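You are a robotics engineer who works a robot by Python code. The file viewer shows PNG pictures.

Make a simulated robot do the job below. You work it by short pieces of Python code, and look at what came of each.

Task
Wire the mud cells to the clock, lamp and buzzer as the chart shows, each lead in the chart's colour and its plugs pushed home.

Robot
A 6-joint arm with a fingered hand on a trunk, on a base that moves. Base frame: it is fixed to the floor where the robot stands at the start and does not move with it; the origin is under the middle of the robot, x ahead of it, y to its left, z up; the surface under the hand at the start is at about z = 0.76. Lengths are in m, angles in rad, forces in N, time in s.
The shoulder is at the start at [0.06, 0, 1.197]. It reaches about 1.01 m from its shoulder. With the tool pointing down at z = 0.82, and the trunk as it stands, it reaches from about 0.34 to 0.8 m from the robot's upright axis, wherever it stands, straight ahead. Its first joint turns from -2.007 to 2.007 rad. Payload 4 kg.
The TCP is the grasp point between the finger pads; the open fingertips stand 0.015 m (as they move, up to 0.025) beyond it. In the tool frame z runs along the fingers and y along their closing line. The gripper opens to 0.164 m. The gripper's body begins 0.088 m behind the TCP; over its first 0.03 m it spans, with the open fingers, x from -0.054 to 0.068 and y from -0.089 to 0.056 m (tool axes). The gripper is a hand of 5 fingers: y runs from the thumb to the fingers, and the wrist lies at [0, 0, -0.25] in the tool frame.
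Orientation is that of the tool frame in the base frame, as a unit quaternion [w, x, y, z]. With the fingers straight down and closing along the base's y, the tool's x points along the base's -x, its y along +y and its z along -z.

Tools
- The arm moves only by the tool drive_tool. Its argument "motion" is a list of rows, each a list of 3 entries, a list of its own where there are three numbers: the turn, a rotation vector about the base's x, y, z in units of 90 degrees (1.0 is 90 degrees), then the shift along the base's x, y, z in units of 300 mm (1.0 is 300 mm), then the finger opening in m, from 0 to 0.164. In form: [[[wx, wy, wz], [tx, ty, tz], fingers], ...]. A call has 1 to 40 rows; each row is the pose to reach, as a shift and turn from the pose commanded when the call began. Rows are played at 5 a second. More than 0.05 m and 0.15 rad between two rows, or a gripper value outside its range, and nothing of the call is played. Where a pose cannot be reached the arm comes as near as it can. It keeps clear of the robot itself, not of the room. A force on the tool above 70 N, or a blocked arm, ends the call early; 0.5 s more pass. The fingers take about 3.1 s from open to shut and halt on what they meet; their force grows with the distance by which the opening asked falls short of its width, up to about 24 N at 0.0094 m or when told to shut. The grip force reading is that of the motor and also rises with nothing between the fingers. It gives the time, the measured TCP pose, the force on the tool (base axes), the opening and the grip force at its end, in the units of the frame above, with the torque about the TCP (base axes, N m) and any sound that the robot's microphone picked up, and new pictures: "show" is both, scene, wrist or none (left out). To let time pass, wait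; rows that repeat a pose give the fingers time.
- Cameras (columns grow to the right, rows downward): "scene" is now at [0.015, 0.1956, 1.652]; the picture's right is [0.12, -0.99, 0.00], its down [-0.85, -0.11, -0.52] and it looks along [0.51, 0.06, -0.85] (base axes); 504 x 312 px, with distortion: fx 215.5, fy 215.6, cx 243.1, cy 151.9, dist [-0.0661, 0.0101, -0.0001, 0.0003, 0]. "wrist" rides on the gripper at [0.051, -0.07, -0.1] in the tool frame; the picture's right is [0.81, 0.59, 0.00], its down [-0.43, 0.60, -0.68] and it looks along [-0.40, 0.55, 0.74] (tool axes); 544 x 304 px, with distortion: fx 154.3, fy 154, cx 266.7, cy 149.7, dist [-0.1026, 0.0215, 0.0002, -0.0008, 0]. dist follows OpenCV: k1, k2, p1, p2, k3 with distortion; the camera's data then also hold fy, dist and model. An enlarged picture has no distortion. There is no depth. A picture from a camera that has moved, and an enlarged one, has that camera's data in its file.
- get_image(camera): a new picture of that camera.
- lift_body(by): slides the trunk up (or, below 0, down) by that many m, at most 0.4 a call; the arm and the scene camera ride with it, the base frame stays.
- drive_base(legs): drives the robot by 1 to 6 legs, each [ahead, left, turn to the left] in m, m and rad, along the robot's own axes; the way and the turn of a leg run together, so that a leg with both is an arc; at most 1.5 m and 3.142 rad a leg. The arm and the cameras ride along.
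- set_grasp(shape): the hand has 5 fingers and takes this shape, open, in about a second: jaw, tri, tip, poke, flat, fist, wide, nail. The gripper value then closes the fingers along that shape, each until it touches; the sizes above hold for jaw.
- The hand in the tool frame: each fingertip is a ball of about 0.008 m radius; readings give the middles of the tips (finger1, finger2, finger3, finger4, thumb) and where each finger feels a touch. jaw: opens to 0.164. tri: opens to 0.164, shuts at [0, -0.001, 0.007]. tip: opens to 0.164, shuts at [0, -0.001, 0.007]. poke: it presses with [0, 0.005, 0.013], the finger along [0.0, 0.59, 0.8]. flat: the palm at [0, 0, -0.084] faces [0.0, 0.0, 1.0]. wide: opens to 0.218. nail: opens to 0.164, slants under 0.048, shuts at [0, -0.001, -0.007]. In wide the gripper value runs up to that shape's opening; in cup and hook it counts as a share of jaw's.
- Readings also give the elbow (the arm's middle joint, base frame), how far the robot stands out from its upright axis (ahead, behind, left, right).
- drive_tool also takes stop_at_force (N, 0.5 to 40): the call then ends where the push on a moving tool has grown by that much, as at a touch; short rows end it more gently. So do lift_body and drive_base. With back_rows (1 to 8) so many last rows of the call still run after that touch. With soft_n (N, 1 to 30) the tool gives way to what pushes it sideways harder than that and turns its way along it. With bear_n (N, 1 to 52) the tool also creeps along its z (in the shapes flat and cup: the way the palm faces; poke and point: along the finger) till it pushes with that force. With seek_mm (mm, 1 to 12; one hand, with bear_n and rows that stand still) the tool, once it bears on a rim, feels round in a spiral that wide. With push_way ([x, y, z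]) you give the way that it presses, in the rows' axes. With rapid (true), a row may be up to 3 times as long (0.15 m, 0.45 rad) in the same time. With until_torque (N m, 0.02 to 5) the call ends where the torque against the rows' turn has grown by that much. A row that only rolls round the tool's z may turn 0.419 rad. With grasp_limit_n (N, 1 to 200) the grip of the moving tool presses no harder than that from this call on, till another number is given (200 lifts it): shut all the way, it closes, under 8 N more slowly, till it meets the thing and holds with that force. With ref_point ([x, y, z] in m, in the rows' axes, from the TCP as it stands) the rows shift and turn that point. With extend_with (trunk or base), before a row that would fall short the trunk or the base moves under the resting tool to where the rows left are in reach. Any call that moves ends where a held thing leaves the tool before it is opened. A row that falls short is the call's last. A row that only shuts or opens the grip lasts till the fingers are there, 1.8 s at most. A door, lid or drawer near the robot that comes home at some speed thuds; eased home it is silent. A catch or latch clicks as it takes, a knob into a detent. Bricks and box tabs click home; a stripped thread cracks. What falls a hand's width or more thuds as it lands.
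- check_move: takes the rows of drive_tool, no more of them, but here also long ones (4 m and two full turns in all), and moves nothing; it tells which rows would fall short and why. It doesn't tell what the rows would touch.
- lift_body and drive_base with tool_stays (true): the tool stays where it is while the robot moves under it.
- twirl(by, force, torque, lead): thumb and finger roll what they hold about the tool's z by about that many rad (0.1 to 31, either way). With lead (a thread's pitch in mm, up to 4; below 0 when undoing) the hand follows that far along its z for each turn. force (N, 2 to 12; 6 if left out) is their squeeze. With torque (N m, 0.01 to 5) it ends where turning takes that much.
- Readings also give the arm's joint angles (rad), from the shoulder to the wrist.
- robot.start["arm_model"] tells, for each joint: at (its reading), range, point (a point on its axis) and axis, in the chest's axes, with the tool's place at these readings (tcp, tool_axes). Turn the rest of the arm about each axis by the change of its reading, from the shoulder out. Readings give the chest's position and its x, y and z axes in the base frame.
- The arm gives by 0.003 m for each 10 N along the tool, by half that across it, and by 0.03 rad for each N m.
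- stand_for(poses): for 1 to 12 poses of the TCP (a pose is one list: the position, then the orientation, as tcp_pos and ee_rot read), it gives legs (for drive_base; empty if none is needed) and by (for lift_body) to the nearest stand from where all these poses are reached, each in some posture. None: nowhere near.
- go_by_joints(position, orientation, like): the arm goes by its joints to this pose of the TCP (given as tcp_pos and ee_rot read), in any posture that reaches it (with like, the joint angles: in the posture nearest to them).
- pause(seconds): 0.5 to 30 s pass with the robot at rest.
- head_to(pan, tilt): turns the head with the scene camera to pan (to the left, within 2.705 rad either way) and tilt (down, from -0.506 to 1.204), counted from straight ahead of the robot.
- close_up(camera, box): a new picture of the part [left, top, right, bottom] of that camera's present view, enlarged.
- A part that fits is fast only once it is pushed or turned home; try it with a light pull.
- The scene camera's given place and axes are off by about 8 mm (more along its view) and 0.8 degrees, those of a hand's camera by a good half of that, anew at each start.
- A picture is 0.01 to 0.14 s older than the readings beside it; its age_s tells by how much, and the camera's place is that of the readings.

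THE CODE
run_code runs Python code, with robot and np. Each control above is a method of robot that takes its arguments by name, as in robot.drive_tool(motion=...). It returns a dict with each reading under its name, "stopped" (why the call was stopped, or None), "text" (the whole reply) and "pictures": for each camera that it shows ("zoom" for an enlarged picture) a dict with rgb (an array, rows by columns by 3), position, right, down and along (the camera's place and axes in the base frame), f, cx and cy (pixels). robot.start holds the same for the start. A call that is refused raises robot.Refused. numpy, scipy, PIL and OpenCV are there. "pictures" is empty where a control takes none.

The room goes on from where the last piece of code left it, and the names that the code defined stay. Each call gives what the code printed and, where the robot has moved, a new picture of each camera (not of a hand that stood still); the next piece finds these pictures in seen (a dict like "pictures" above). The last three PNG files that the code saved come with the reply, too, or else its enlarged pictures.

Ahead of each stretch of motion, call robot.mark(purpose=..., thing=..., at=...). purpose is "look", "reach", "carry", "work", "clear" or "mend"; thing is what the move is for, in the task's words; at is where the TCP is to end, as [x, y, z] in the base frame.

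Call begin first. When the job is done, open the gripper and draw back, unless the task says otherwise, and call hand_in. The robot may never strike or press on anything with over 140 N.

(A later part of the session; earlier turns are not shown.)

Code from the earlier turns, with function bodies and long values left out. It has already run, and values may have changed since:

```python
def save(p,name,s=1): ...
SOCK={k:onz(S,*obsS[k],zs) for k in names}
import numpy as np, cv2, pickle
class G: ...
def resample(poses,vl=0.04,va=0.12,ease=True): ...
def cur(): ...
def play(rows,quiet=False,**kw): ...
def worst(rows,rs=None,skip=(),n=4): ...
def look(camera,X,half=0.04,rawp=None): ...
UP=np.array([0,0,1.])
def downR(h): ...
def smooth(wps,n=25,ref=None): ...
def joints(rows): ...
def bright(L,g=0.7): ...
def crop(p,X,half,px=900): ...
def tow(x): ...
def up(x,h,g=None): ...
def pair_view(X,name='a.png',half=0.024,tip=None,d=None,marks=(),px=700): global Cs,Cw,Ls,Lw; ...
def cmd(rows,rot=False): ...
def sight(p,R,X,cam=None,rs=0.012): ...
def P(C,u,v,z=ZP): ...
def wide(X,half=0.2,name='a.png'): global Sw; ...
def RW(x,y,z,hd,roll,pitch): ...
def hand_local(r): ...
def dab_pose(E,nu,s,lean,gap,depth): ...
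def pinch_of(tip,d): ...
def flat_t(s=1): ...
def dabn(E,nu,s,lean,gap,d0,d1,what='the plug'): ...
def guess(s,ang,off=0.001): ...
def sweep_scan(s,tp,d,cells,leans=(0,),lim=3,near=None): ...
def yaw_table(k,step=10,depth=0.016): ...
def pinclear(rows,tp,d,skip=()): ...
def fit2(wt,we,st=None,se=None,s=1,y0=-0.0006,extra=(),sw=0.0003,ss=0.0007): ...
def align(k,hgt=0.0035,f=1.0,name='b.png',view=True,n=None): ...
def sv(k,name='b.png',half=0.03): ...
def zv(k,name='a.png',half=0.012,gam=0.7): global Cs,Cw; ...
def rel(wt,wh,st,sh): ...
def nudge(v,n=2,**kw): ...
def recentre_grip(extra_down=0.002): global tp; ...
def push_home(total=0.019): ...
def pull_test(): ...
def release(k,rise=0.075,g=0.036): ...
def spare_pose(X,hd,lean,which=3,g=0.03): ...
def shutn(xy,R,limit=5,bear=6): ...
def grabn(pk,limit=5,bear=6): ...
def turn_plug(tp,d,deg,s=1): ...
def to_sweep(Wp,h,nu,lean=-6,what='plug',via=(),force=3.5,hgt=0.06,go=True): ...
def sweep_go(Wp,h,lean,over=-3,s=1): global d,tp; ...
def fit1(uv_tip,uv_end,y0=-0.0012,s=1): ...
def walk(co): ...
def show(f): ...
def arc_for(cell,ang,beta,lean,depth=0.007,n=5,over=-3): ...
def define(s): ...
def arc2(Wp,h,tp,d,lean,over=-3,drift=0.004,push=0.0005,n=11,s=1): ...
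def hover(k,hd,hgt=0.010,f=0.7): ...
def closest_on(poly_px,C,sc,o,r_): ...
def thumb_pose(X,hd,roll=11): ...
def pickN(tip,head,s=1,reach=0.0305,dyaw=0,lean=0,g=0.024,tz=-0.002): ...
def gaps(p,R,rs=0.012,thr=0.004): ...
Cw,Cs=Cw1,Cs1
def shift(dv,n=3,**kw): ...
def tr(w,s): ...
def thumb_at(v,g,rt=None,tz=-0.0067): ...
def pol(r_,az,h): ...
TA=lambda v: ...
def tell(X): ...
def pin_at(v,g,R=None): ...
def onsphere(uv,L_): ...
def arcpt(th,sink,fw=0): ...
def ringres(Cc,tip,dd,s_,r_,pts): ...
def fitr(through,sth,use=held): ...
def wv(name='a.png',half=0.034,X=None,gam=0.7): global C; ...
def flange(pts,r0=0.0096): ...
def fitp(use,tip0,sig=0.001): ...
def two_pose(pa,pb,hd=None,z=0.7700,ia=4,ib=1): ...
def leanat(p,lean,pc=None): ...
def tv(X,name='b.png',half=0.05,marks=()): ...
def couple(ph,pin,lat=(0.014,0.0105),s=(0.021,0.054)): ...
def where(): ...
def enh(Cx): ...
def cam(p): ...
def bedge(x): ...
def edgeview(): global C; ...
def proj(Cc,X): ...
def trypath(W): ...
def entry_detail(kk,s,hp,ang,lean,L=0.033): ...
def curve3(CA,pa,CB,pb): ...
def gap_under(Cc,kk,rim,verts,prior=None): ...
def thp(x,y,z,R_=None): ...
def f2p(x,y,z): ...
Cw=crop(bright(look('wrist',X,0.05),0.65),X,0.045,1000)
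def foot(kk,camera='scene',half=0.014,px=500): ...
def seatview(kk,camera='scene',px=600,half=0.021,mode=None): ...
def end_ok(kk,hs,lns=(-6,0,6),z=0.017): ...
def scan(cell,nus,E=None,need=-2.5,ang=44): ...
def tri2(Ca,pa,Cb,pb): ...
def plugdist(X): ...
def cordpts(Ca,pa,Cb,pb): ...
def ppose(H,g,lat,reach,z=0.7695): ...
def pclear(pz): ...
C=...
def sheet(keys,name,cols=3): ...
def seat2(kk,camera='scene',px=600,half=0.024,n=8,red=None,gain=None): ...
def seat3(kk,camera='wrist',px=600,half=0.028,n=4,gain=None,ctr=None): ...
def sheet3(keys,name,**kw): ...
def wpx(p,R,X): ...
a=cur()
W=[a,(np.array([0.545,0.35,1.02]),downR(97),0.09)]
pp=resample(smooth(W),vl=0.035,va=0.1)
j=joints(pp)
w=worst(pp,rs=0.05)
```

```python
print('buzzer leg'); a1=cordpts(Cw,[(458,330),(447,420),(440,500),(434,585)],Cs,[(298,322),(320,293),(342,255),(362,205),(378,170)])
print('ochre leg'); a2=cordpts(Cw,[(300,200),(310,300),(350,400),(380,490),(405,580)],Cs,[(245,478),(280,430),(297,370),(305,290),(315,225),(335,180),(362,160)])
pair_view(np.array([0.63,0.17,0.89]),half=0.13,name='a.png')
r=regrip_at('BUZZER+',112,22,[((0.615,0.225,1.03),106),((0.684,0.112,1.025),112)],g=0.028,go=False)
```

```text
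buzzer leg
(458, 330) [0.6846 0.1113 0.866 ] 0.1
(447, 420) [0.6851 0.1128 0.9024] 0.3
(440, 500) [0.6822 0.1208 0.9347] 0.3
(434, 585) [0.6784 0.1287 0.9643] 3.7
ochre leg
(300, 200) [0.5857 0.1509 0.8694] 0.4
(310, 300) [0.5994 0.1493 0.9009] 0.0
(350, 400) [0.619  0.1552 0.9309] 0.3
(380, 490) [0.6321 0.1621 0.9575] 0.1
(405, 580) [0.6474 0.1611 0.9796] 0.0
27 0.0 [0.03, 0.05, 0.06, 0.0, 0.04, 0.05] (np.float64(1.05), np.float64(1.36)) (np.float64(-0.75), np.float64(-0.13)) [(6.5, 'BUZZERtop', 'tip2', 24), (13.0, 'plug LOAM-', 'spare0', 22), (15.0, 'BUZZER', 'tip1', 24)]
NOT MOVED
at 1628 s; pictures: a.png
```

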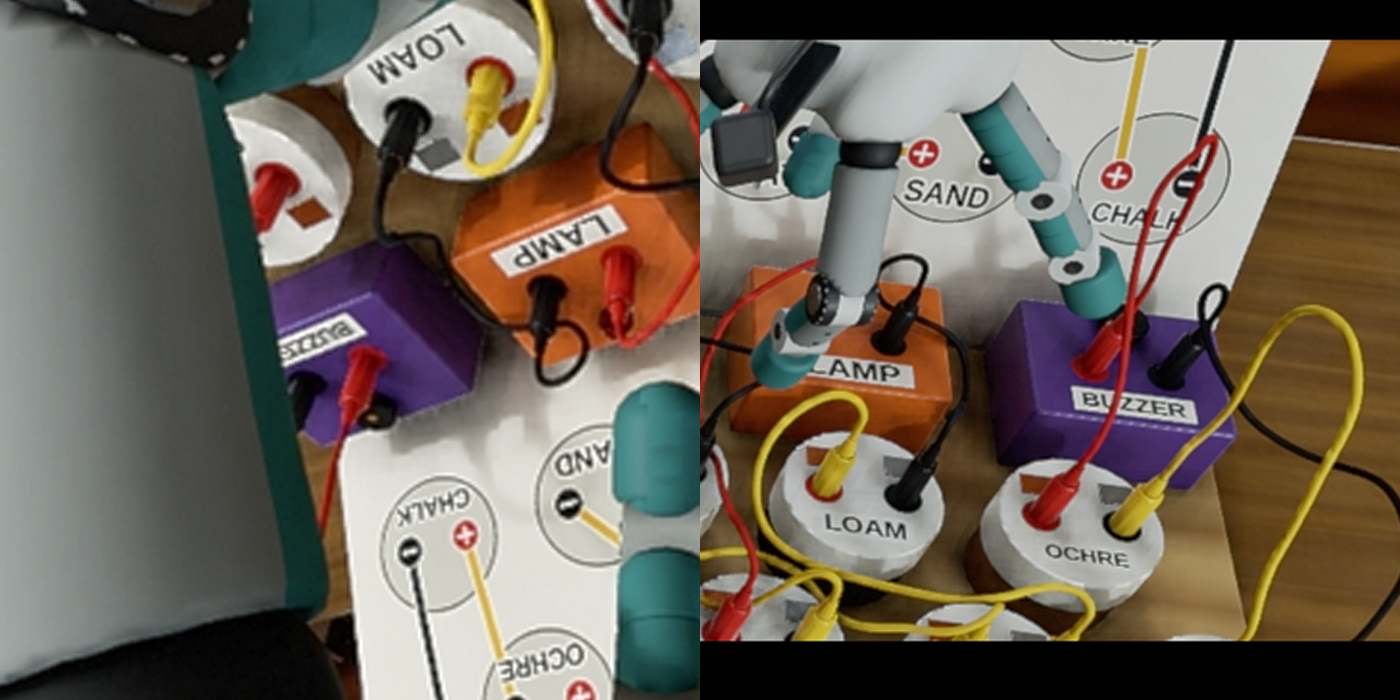

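```python
k='BUZZER+'
pc=np.array((0,-0.001,-0.0076)); g=0.028
R=downR(110); pg=SOCK[k]+UP*0.0225-R.apply(pc)
a=cur()
W=[a,(np.array([0.62,0.235,1.035]),downR(94),0.06),(np.array([0.674,0.142,1.03]),downR(92),0.04),(np.array([0.680,0.128,0.96]),downR(95),0.032),(np.array([0.684,0.116,0.915]),downR(103),g),(pg+UP*0.05,R,g)]
pp=resample(smooth(W),vl=0.025,va=0.1)
G.spare='out'; j=joints(pp); w=worst(pp,rs=0.024); G.spare='now'
print(len(pp),j['err'],j['step'],j['j6'],j['j7'],w[:3])
if j['err']<0.002 and w[0][0]>1:
    robot.mark(purpose='reach',thing='upper body of the plug in BUZZER+',at=[float(v) for v in pg])
    r=play(pp)
    big(0.7,half=0.04,z=0.03)
    wide(np.array([0.65,0.14,0.88]),0.13,'c.png')
```

```text
18 0.0 [0.04, 0.06, 0.08, 0.0, 0.04, 0.08] (np.float64(1.14), np.float64(1.36)) (np.float64(-0.71), np.float64(-0.12)) [(23.0, 'plug BUZZER+', 'tip4', 17), (29.2, 'plug LOAM-', 'spare0', 17), (31.5, 'plug BUZZER-', 'tip4', 17)]
1632.6  tcp [0.6895, 0.1104, 0.8866] F [-0.1, 0.3, 0.0] gap 0.0287 0.1 touch None  j [0.37, 0.77, 1.23, 0.01, 1.14, -0.72]
    off target mm [0.7 1.  0.7] deg [ 0.51 -0.08 -0.21]
at 1633 s; pictures: scene, wrist, a.png, c.png
```

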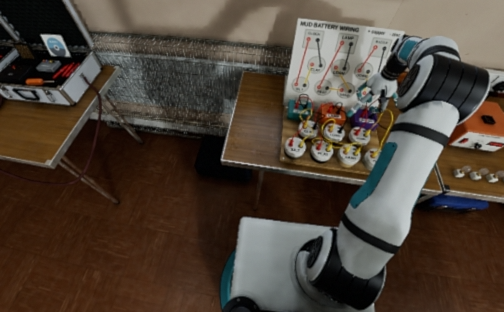

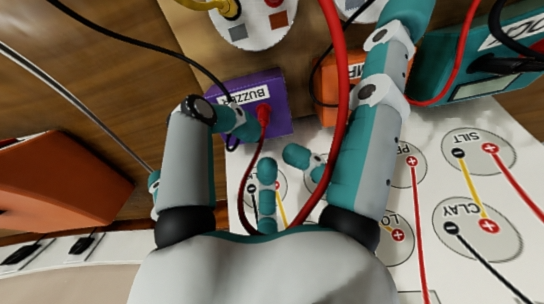

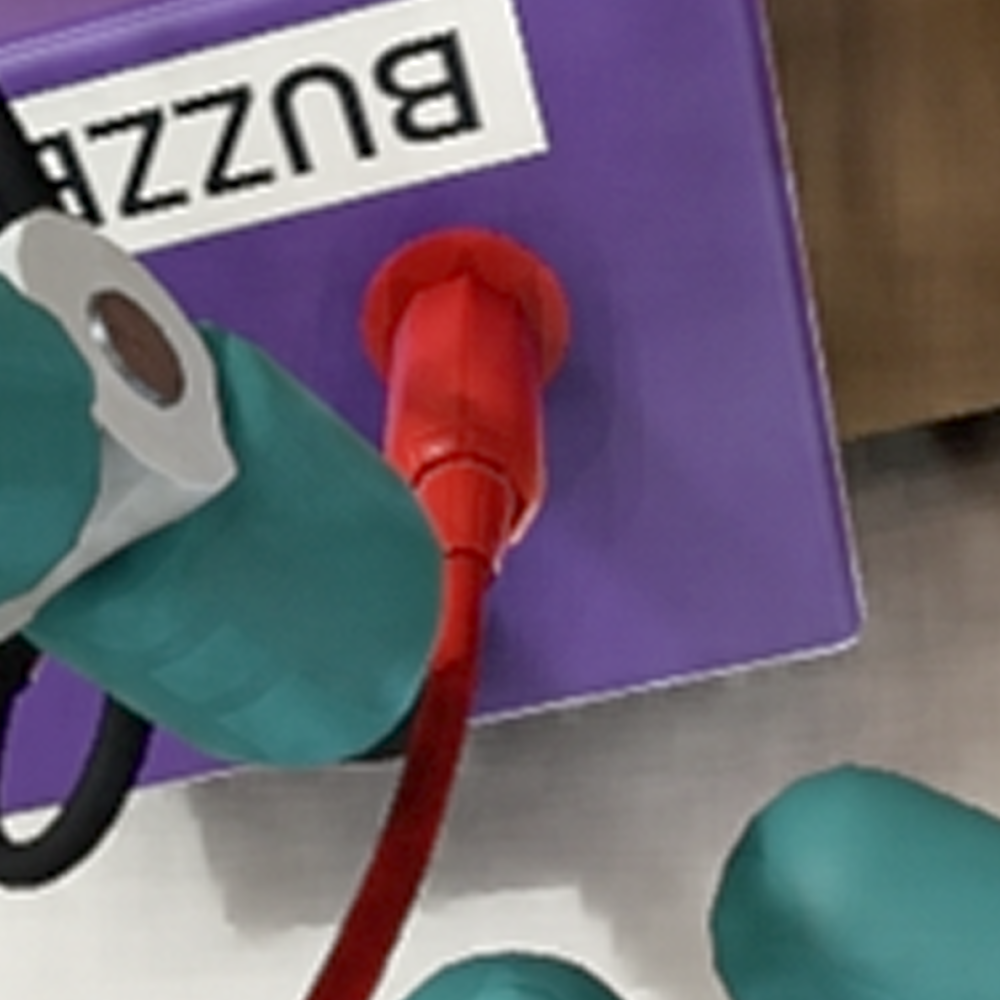

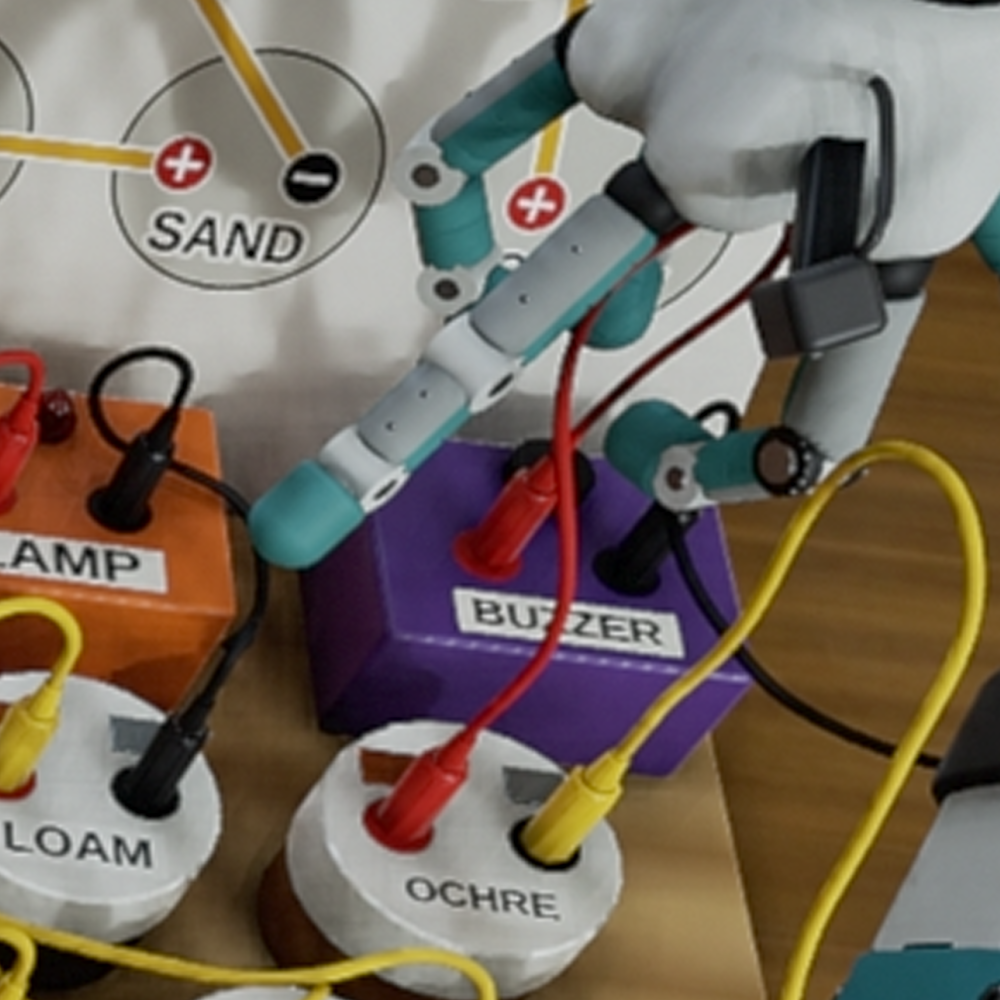

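```python
Hh=flange(C,P(C,467,320,0.821),R=0.0094)
Hh=P(C,*proj(C,Hh[None])[0],0.821); print((Hh-SOCK[k])*1000)
Hh=SOCK[k]+0.7*(Hh-SOCK[k])
pg=Hh+UP*0.022-R.apply(pc)
rows=cmd([up((pg,R,g),h) for h in (0.036,0.024,0.013,0.005,0,0)],rot=True)
G.done.remove(k); G.spare='out'; print(worst([(pg,R,g)],rs=0.023)); G.spare='now'; G.done.append(k)
r=play(rows[:2],quiet=True)
r=play(rows[2:],stop_at_force=4)
big(0.7,z=0.02)
wide(np.array([0.65,0.14,0.88]),0.13,'c.png')
```

```text
flange 108 [-0.94 -2.7   0.86] rms 0.058
[-0.4869 -2.8504 -0.0477]
[(5.8, 'BUZZERtop', 'tip2', 0), (15.0, 'BUZZER', 'tip1', 0), (15.2, 'plug LOAM-', 'spare0', 0), (16.1, 'LOAM', 'spare0', 0)]
1635.2  tcp [0.6895, 0.1078, 0.8351] F [1.4, 0.6, -0.4] gap 0.0287 0.1 touch None  j [0.37, 0.83, 1.26, 0.0, 1.04, -0.72]
    off target mm [1.7 1.3 0.3] deg [ 0.51 -0.07  0.15]
at 1635 s; pictures: scene, wrist, a.png, c.png
```

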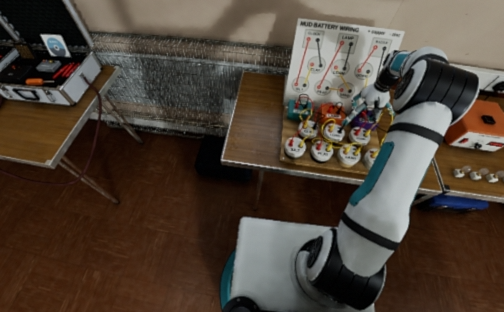

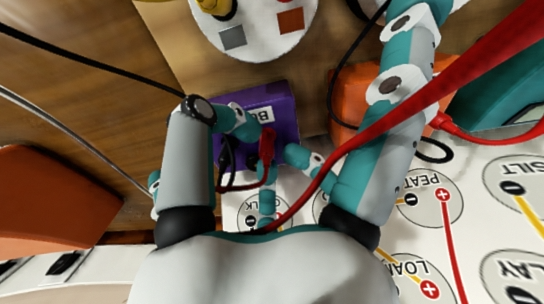

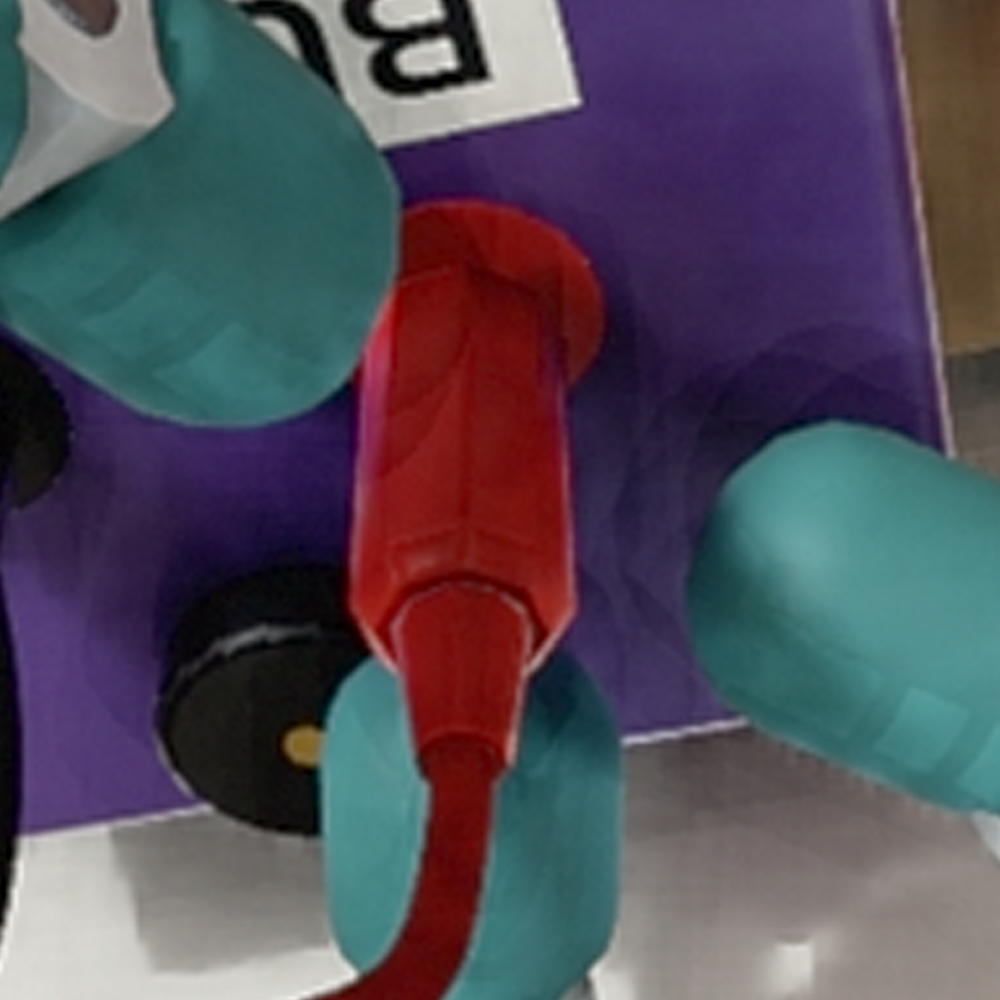

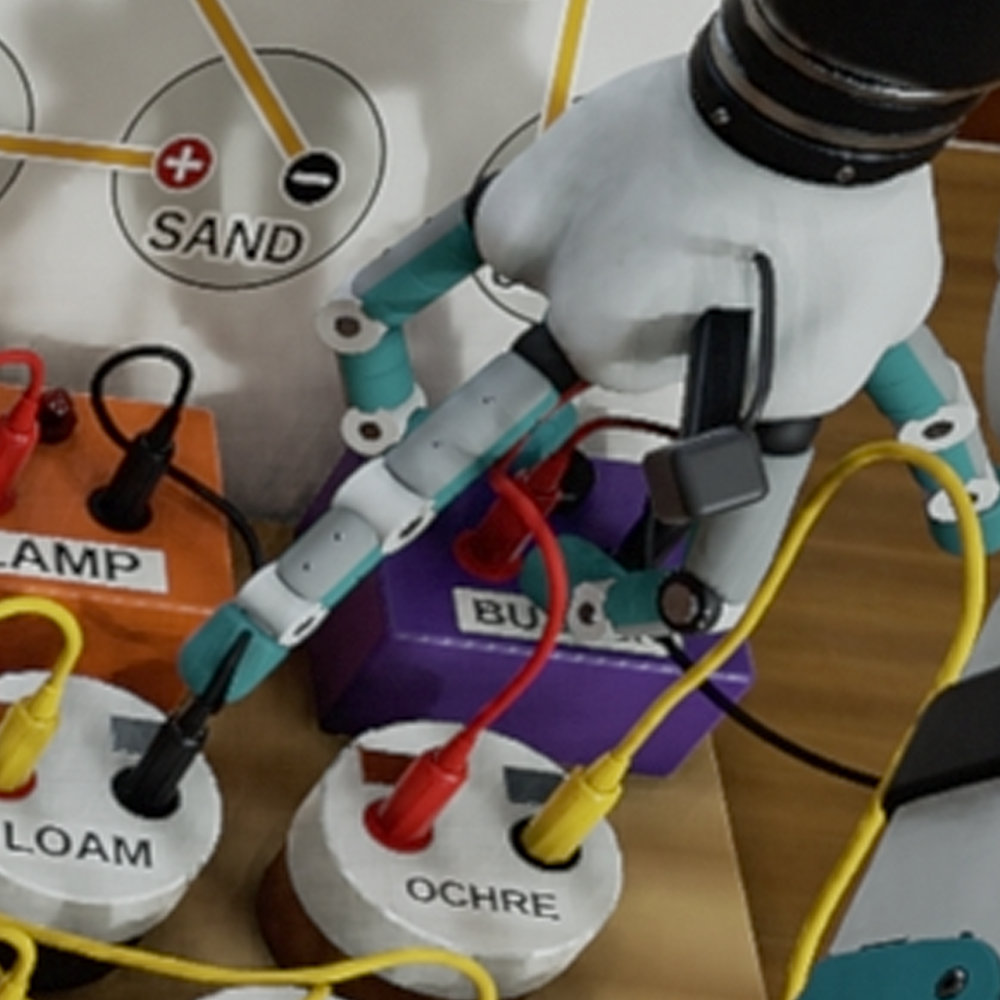

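```python
rg={'sh':[(349,605),(577,605)],'bb':[(388,637),(538,637)],'be':[(420,762),(508,765)]}
pa_,ax=fitH(rg,rim=[(402,208),(460,197),(530,213),(585,255),(607,320),(595,362),(570,390)],depth=0.016)
q,s_=where()
print('pinch over hole',((tow(pc)-Hh)*1000).round(1))
ims=[seat3(kk) for kk in ('BUZZER+','BUZZER-','OCHRE+')]
save(np.hstack(ims),'a.png')
```

```text
hole [ 0.6 -2.  -0. ] [ 0.3  0.2 -0.1 -0.2  0.   0.2  0.2]
depth 11.5 lean 6.8 toward 164.0 axis [-0.115  0.032  0.993] rms 0.55
axis at the tips (tool) [ 1.1 -3.4 -7.8] reach 33.6
pinch over hole [ 0.1  0.4 21.7]
BUZZER+ [ 0.6 -2.1  0. ]; BUZZER- [-0.9 -2.   0. ]; OCHRE+ [ 0.8 -2.5  0. ];
at 1635 s; pictures: b.png, a.png
```

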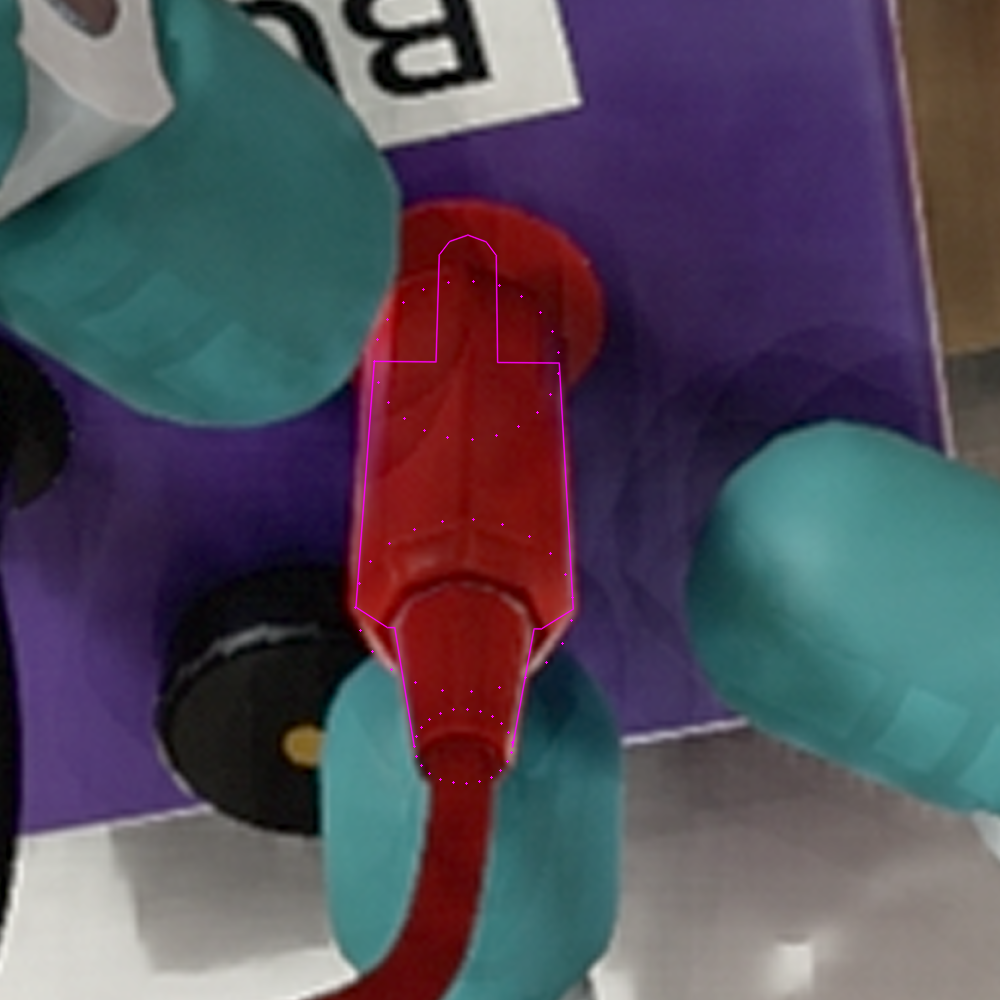

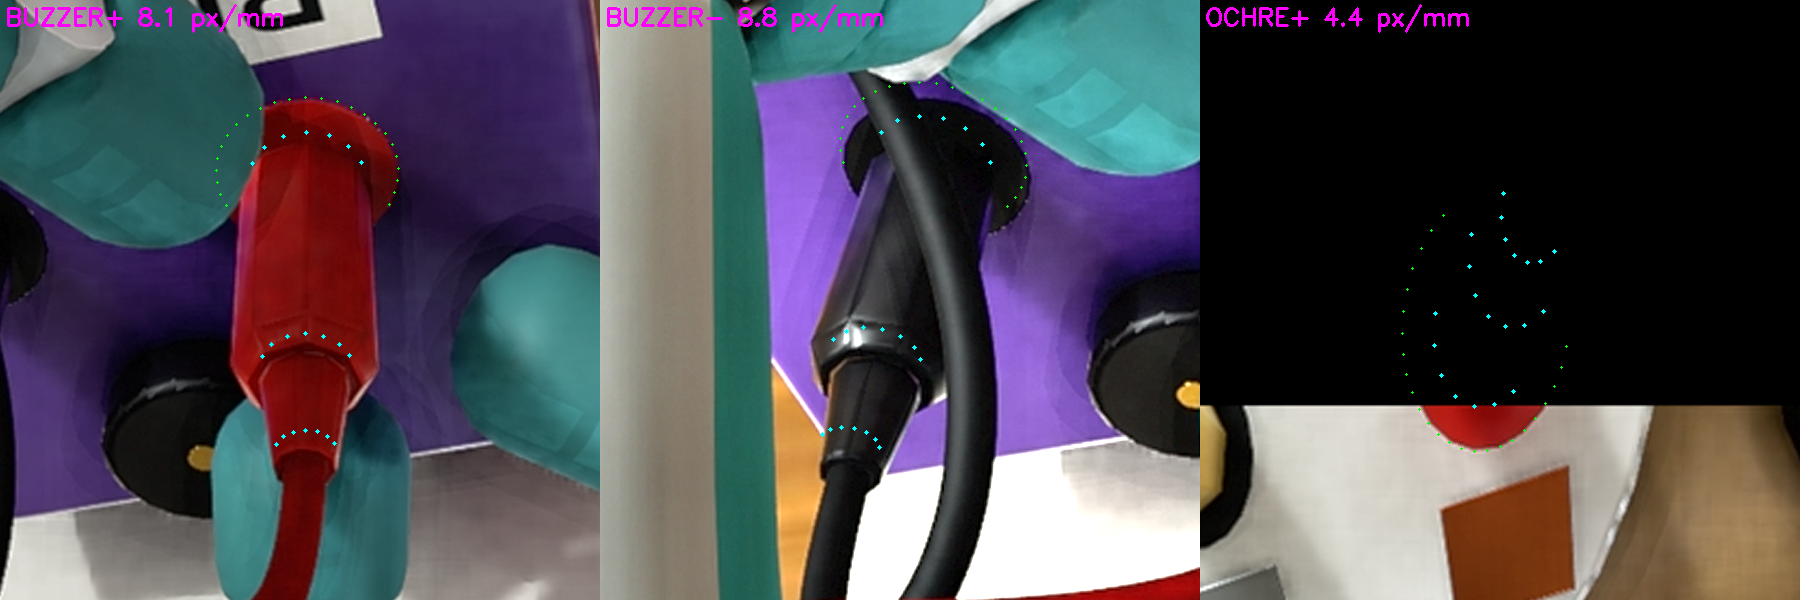

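```python
a=cur()
robot.mark(purpose='work',thing='push the plug home in BUZZER+',at=[float(v) for v in G.p-UP*0.002])
sh=np.array([-0.0006,-0.0002,-0.0005])
r=play([(a[0]+sh,a[1],a[2]),(a[0]+sh,a[1],0.0),(a[0]+sh,a[1],0.0)],grasp_limit_n=8)
t=r.get('touch') or [None]*5
if all(t[i] is not None for i in (1,2,4)):
    r=press(0.0085,0,grip=20,stop=13)
    print('heard',r.get('heard'))
big(0.5)
save(np.hstack([seat3('BUZZER+',ctr=(0.0006,-0.002,0)),seat3('BUZZER-',ctr=(0.0006,-0.002,0))]),'b.png')
```

```text
1637.3  tcp [0.6895, 0.1069, 0.8348] F [-0.1, 0.2, -0.8] gap 0.008 8.2 touch [None, [0.0032, 0.005, -0.0068], [-0.003, 0.0048, -0.007], None, [0.0, -0.0069, -0.0075]]  j [0.37, 0.83, 1.26, 0.0, 1.04, -0.73]
    off target mm [2.3 0.6 0.5] deg [ 0.51 -0.07  0.15]
1638.6  tcp [0.6887, 0.1066, 0.831] F [-1.7, -1.0, 11.2] gap 0.0082 20.1 touch [None, [0.0038, 0.0043, -0.0047], [-0.0027, 0.0044, -0.0061], None, [-0.0011, -0.0067, -0.005]]  j [0.37, 0.84, 1.26, 0.0, 1.04, -0.72]
    off target mm [1.5 0.3 5.2] deg [ 0.47 -0.33 -0.  ]
   tips over the socket [ 5.7 17.7 18.2  4.9 18.3] None
heard None
BUZZER+ [-0.6 -2.3  0. ]; BUZZER- [ 4.4 -3.8  0. ];
at 1639 s; pictures: scene, wrist, a.png, b.png
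```

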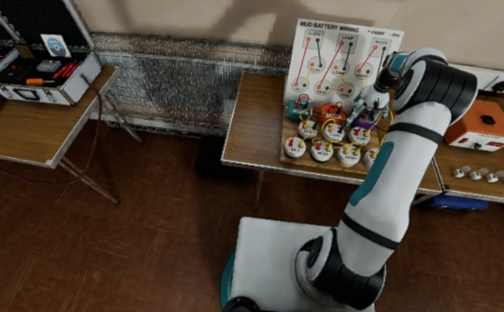

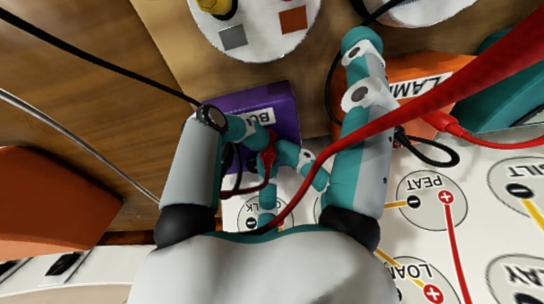

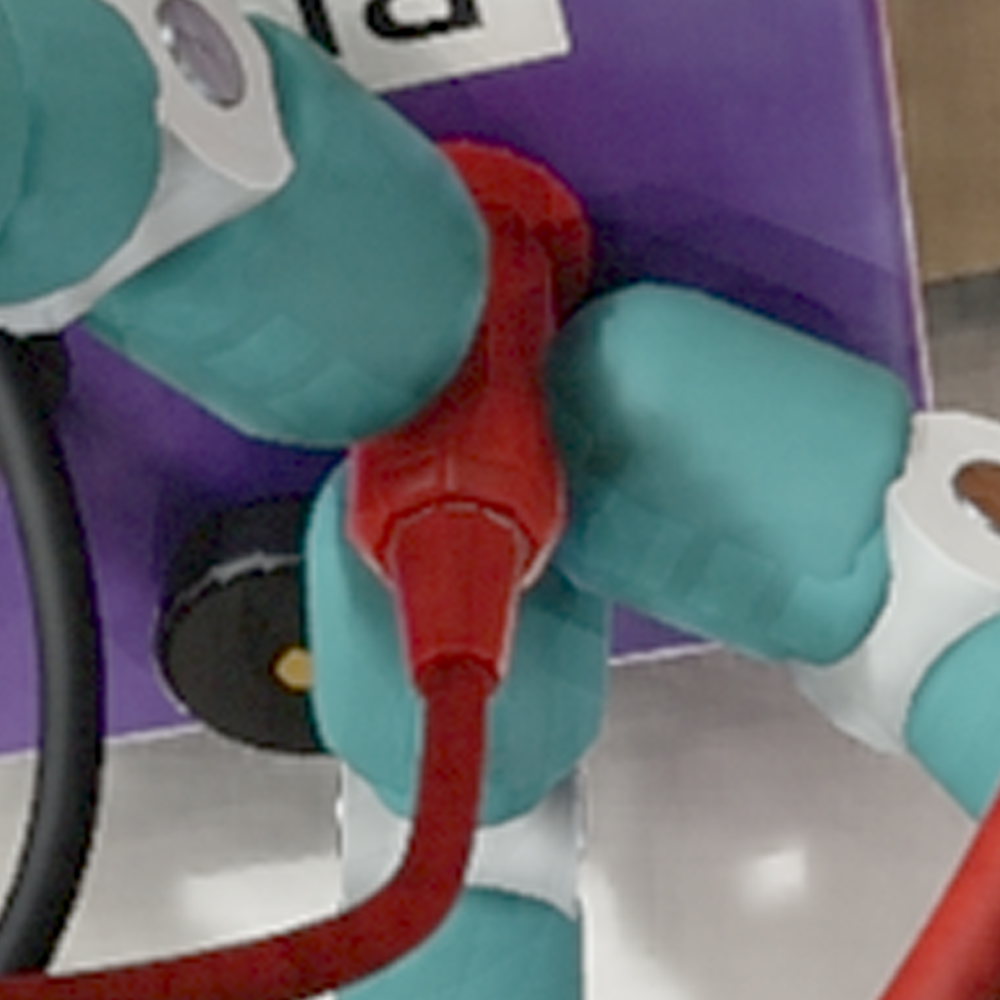

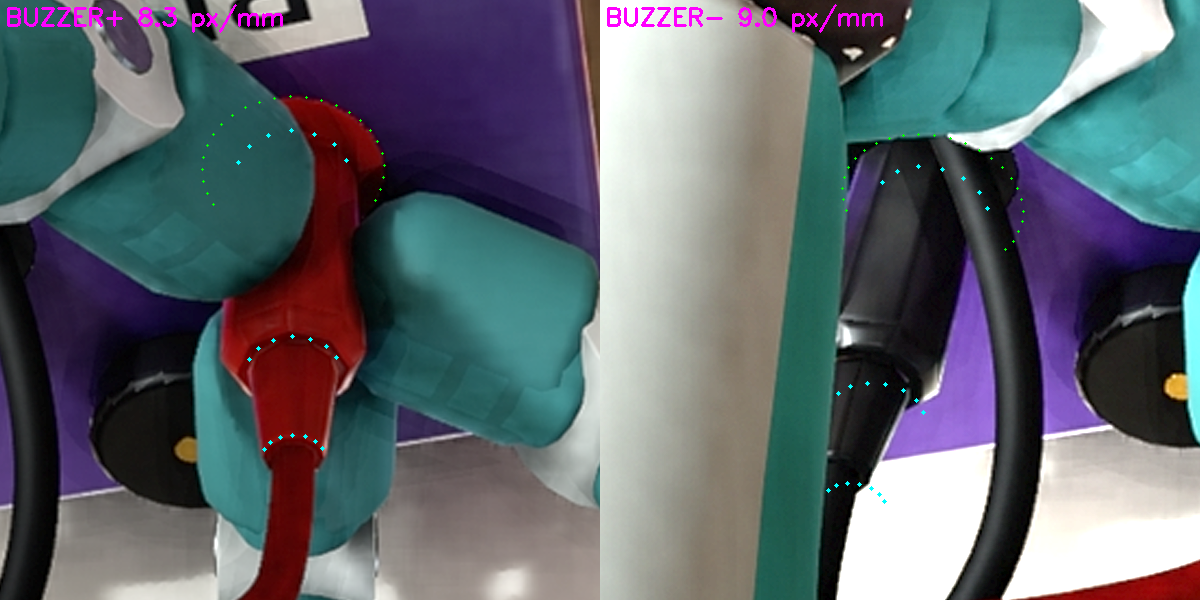

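```python
Xk=SOCK['BUZZER-']+UP*0.04
Ck=crop(bright(look('wrist',Xk,0.09),0.7),Xk,0.075,900)
save(np.hstack([Ck['rgb'],np.pad(Cs['rgb'],((0,200),(0,0),(0,0)))]),'a.png')
```

```text
at 1639 s; pictures: a.png
```

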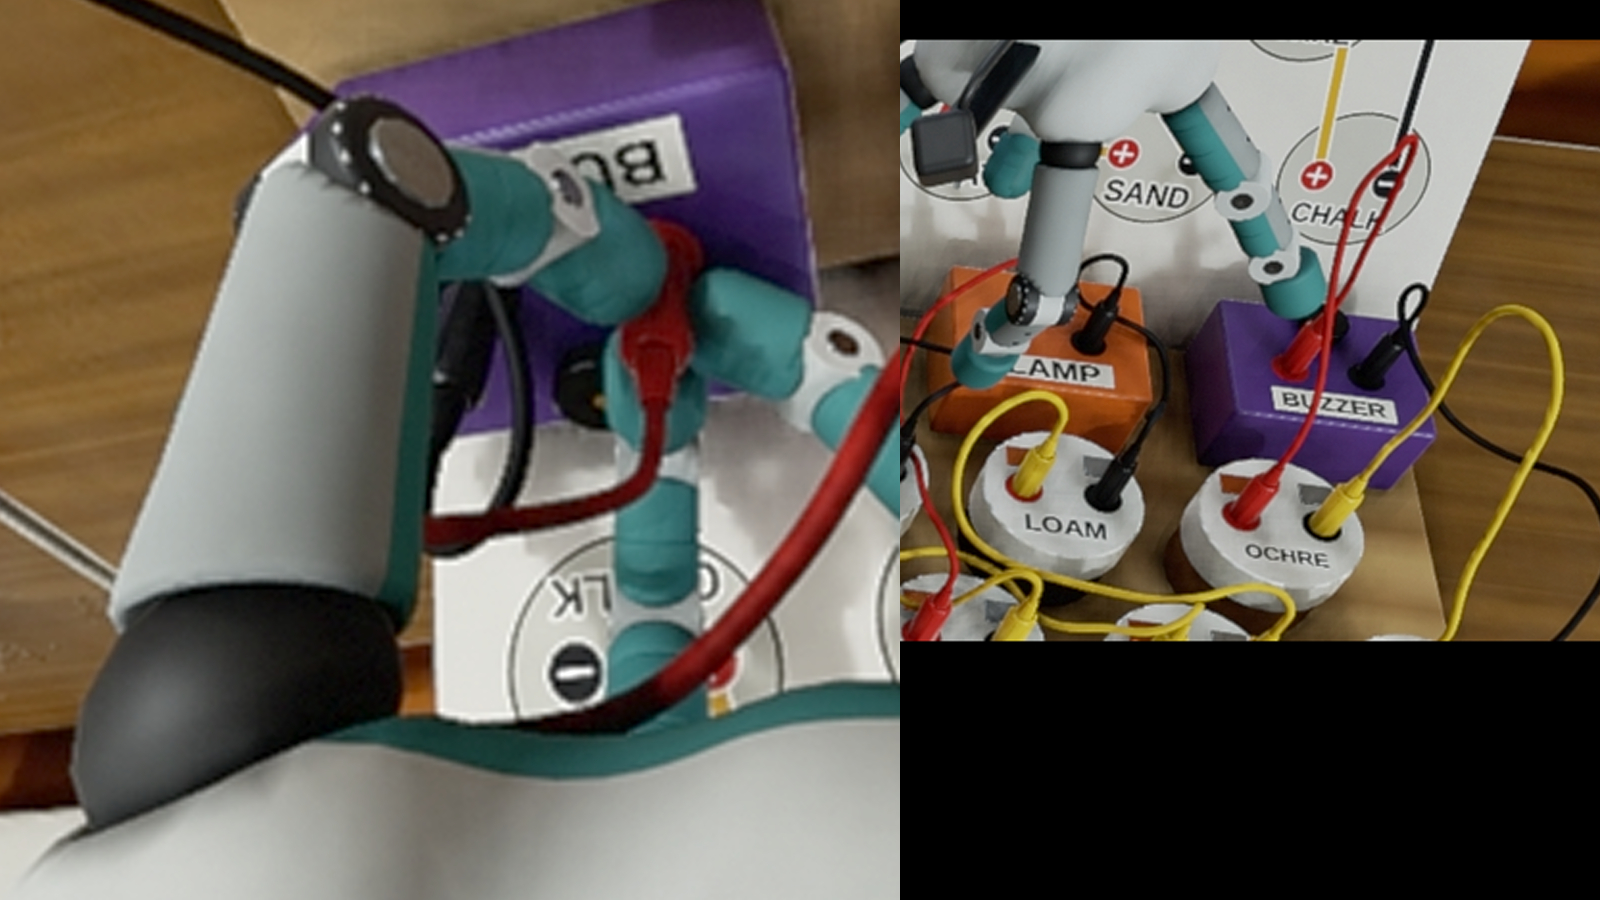

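```python
cb=cordpts(Ck,[(460,548),(500,510),(522,440),(515,360),(492,290),(325,100),(220,45)],Cs,[(524,292),(515,286),(504,295),(501,315),(505,340),(520,372),(548,412),(590,445),(640,468)])
for p_ in cb:
    v=p_-SOCK['BUZZER-']; print('az %.0f r %.0f z %.0f'%(np.degrees(np.arctan2(v[1],v[0]))%360,np.linalg.norm(v[:2])*1000,v[2]*1000))
```

```text
(460, 548) [0.6992 0.069  0.8715] 0.0
(500, 510) [0.6609 0.0971 0.893 ] 0.0
(522, 440) [0.5917 0.1364 0.9445] 0.1
(515, 360) [0.5972 0.1335 0.9406] 0.2
(492, 290) [0.5983 0.1333 0.9405] 0.0
(325, 100) [0.5939 0.1449 0.9594] 0.0
(220, 45) [0.6023 0.1285 0.9329] 0.6
az 350 r 13 z 50
az 135 r 36 z 72
az 145 r 115 z 123
az 145 r 109 z 120
az 145 r 108 z 119
az 141 r 118 z 138
az 146 r 102 z 112
at 1639 s; pictures: none, as the robot has not moved
```

```python
k0=k; k='BUZZER-'; g=0.028
R=downR(105); Ht=SOCK[k]+np.array([0.0006,-0.002,0]); pg=Ht+UP*0.0225-R.apply(pc)-np.array([0.0015,0.0008,0])
a=cur(); F_=max(0,G.r['force'][2]); a=(a[0]+UP*F_*0.0004,a[1],0.0)
W=[(a[0],a[1],g),(a[0]+UP*0.035,a[1],g),(a[0]+np.array([0,-0.004,0.078]),downR(109),g),(pg+np.array([0,0.004,0.075]),R,g),(pg+UP*0.04,R,g),(pg,R,g)]
pp=resample(smooth(W),vl=0.016,va=0.1)
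G.done.remove(k); G.done.remove(k0); G.spare='out'; j=joints(pp); w=worst(pp,rs=0.023); G.done.append(k0); w2=worst(pp[5:],rs=0.023); G.spare='now'; G.done.append(k)
print(len(pp),j['err'],j['step'],j['j6'],w[:3],w2[:3])
if j['err']<0.002 and w[0][0]>1:
    robot.mark(purpose='clear',thing='plug in BUZZER+',at=[float(v) for v in W[2][0]])
    play([a,(a[0],a[1],g)],grasp_limit_n=200,quiet=True)
    robot.mark(purpose='reach',thing='upper body of the plug in BUZZER−',at=[float(v) for v in pg])
    r=play(pp[:-3],quiet=True); print(r['force'])
    r=play(pp[-3:]+[pp[-1]],stop_at_force=4)
    big(0.6,z=0.02)
    wide(np.array([0.65,0.11,0.88]),0.13,'c.png')
```

```text
13 0.0 [0.02, 0.02, 0.03, 0.01, 0.03, 0.01] (np.float64(1.05), np.float64(1.2)) [(6.8, 'BUZZERtop', 'tip2', 0), (14.5, 'plug LOAM-', 'spare0', 0), (15.5, 'BUZZER', 'tip1', 12)] [(6.8, 'BUZZERtop', 'tip1', 7), (8.9, 'plug BUZZER+', 'tip1', 5), (15.5, 'BUZZER', 'tip1', 7)]
[0.7, -0.1, 0.0]
1644.0  tcp [0.6882, 0.0699, 0.836] F [0.0, 0.8, 0.2] gap 0.0284 0.1 touch None  j [0.43, 0.87, 1.19, 0.01, 1.08, -0.7]
    off target mm [1.8 1.2 0.1] deg [0.32 0.04 0.27]
at 1644 s; pictures: scene, wrist, a.png, c.png
```

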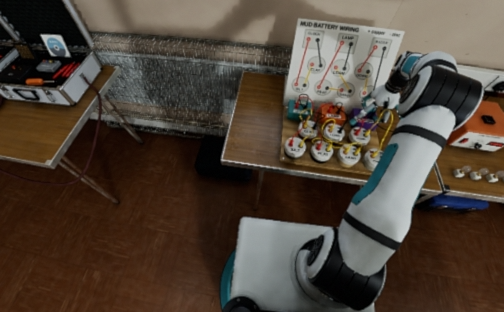

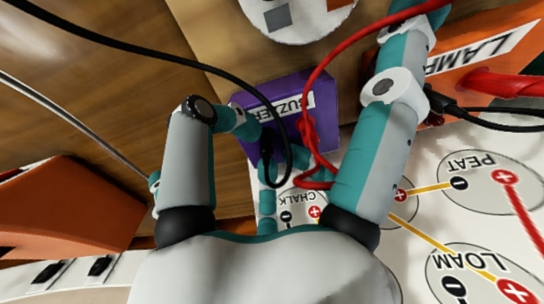

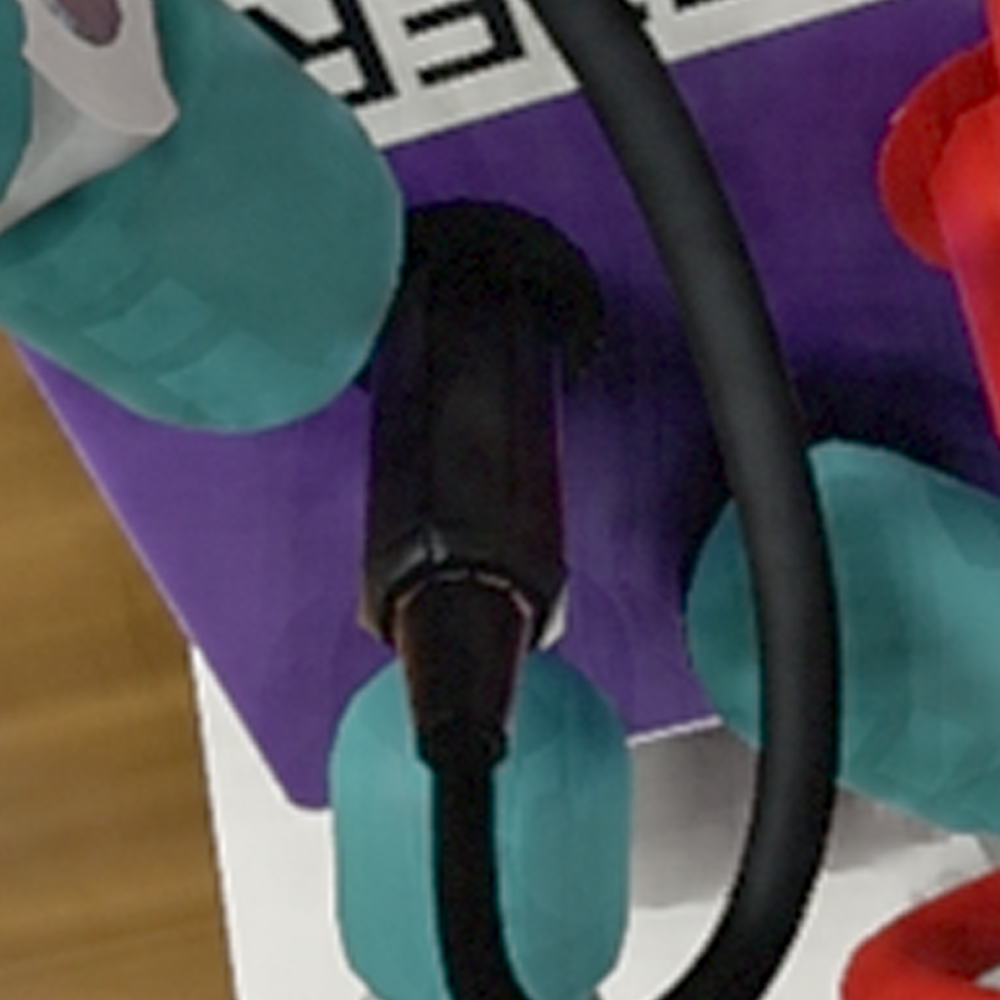

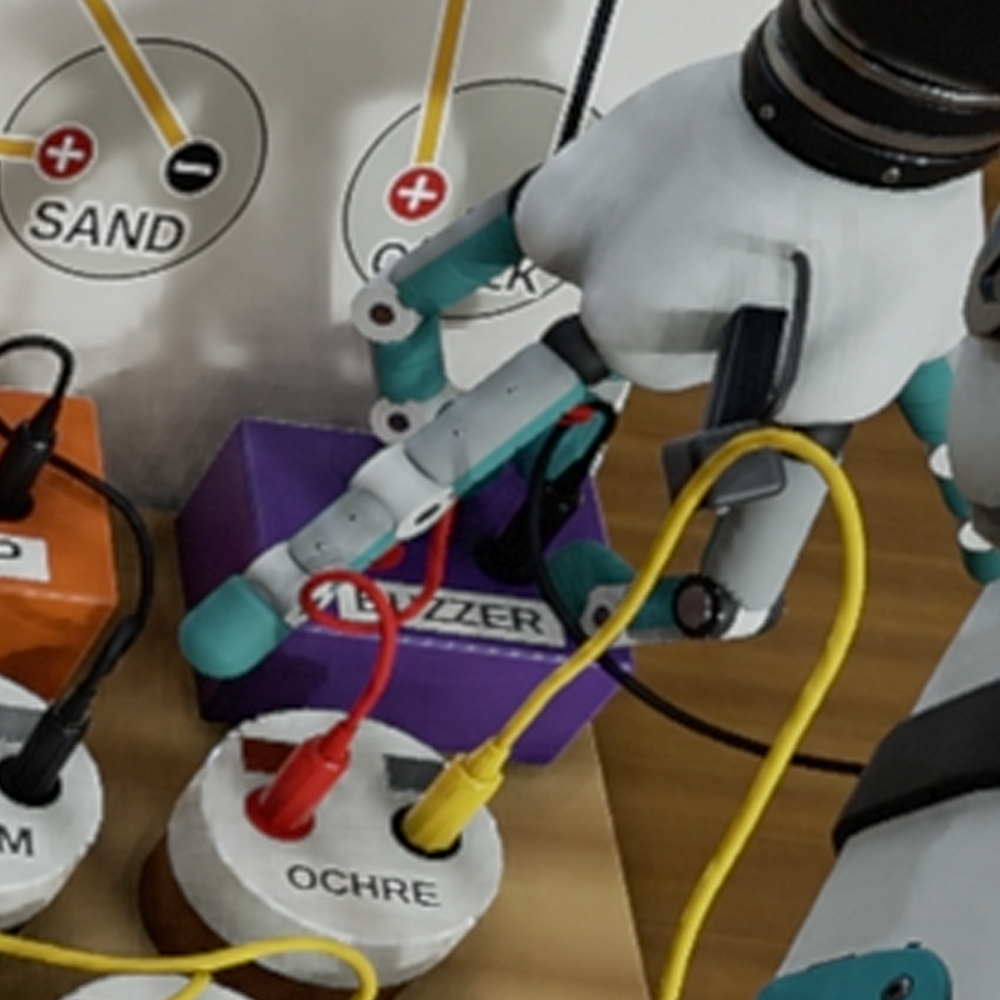

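```python
before=seat3('BUZZER-',ctr=(0.0006,-0.002,0))
a=cur()
robot.mark(purpose='work',thing='push the plug home in BUZZER−',at=[float(v) for v in G.p-UP*0.002])
sh=np.array([-0.0006,-0.0002,-0.001])
r=play([(a[0]+sh,a[1],a[2]),(a[0]+sh,a[1],0.0),(a[0]+sh,a[1],0.0)],grasp_limit_n=8)
t=r.get('touch') or [None]*5
if all(t[i] is not None for i in (1,2,4)):
    r=press(0.0085,0,grip=20,stop=13)
    print('heard',r.get('heard'))
big(0.5)
save(np.hstack([before,seat3('BUZZER-',ctr=(0.0006,-0.002,0)),seat3('BUZZER+',ctr=(0.0006,-0.002,0))]),'b.png')
wide(np.array([0.65,0.13,0.87]),0.09,'c.png')
```

```text
BUZZER- [ 0.5 -1.8  0. ]; 1646.1  tcp [0.6869, 0.0693, 0.8348] F [-1.1, -0.1, 0.8] gap 0.0066 7.5 touch [None, [0.0032, 0.0052, -0.0069], [-0.003, 0.0045, -0.0073], None, [0.0002, -0.0074, -0.0073]]  j [0.43, 0.87, 1.19, 0.01, 1.08, -0.7]
    off target mm [ 1.1  0.8 -0.1] deg [0.16 0.02 0.27]
1647.9 STOP stopped in row 6: the force on the tool changed by as much as was aske tcp [0.6889, 0.0694, 0.8341] F [0.6, 1.0, 1.4] gap 0.0065 20.0 touch [None, [0.0029, 0.0054, -0.0062], [-0.0031, 0.0053, -0.0047], None, [0.001, -0.0053, -0.0053]]  j [0.43, 0.87, 1.19, 0.01, 1.08, -0.7]
    off target mm [3.1 0.9 7.7] deg [0.16 0.02 0.27]
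   tips over the socket [ 8.6 21.5 20.1  7.3 21.1] None
heard None
BUZZER- [-3.4 -1.4  0. ]; BUZZER+ [ 1.7 -2.1  0. ];
at 1648 s; pictures: scene, wrist, a.png, b.png, c.png
```

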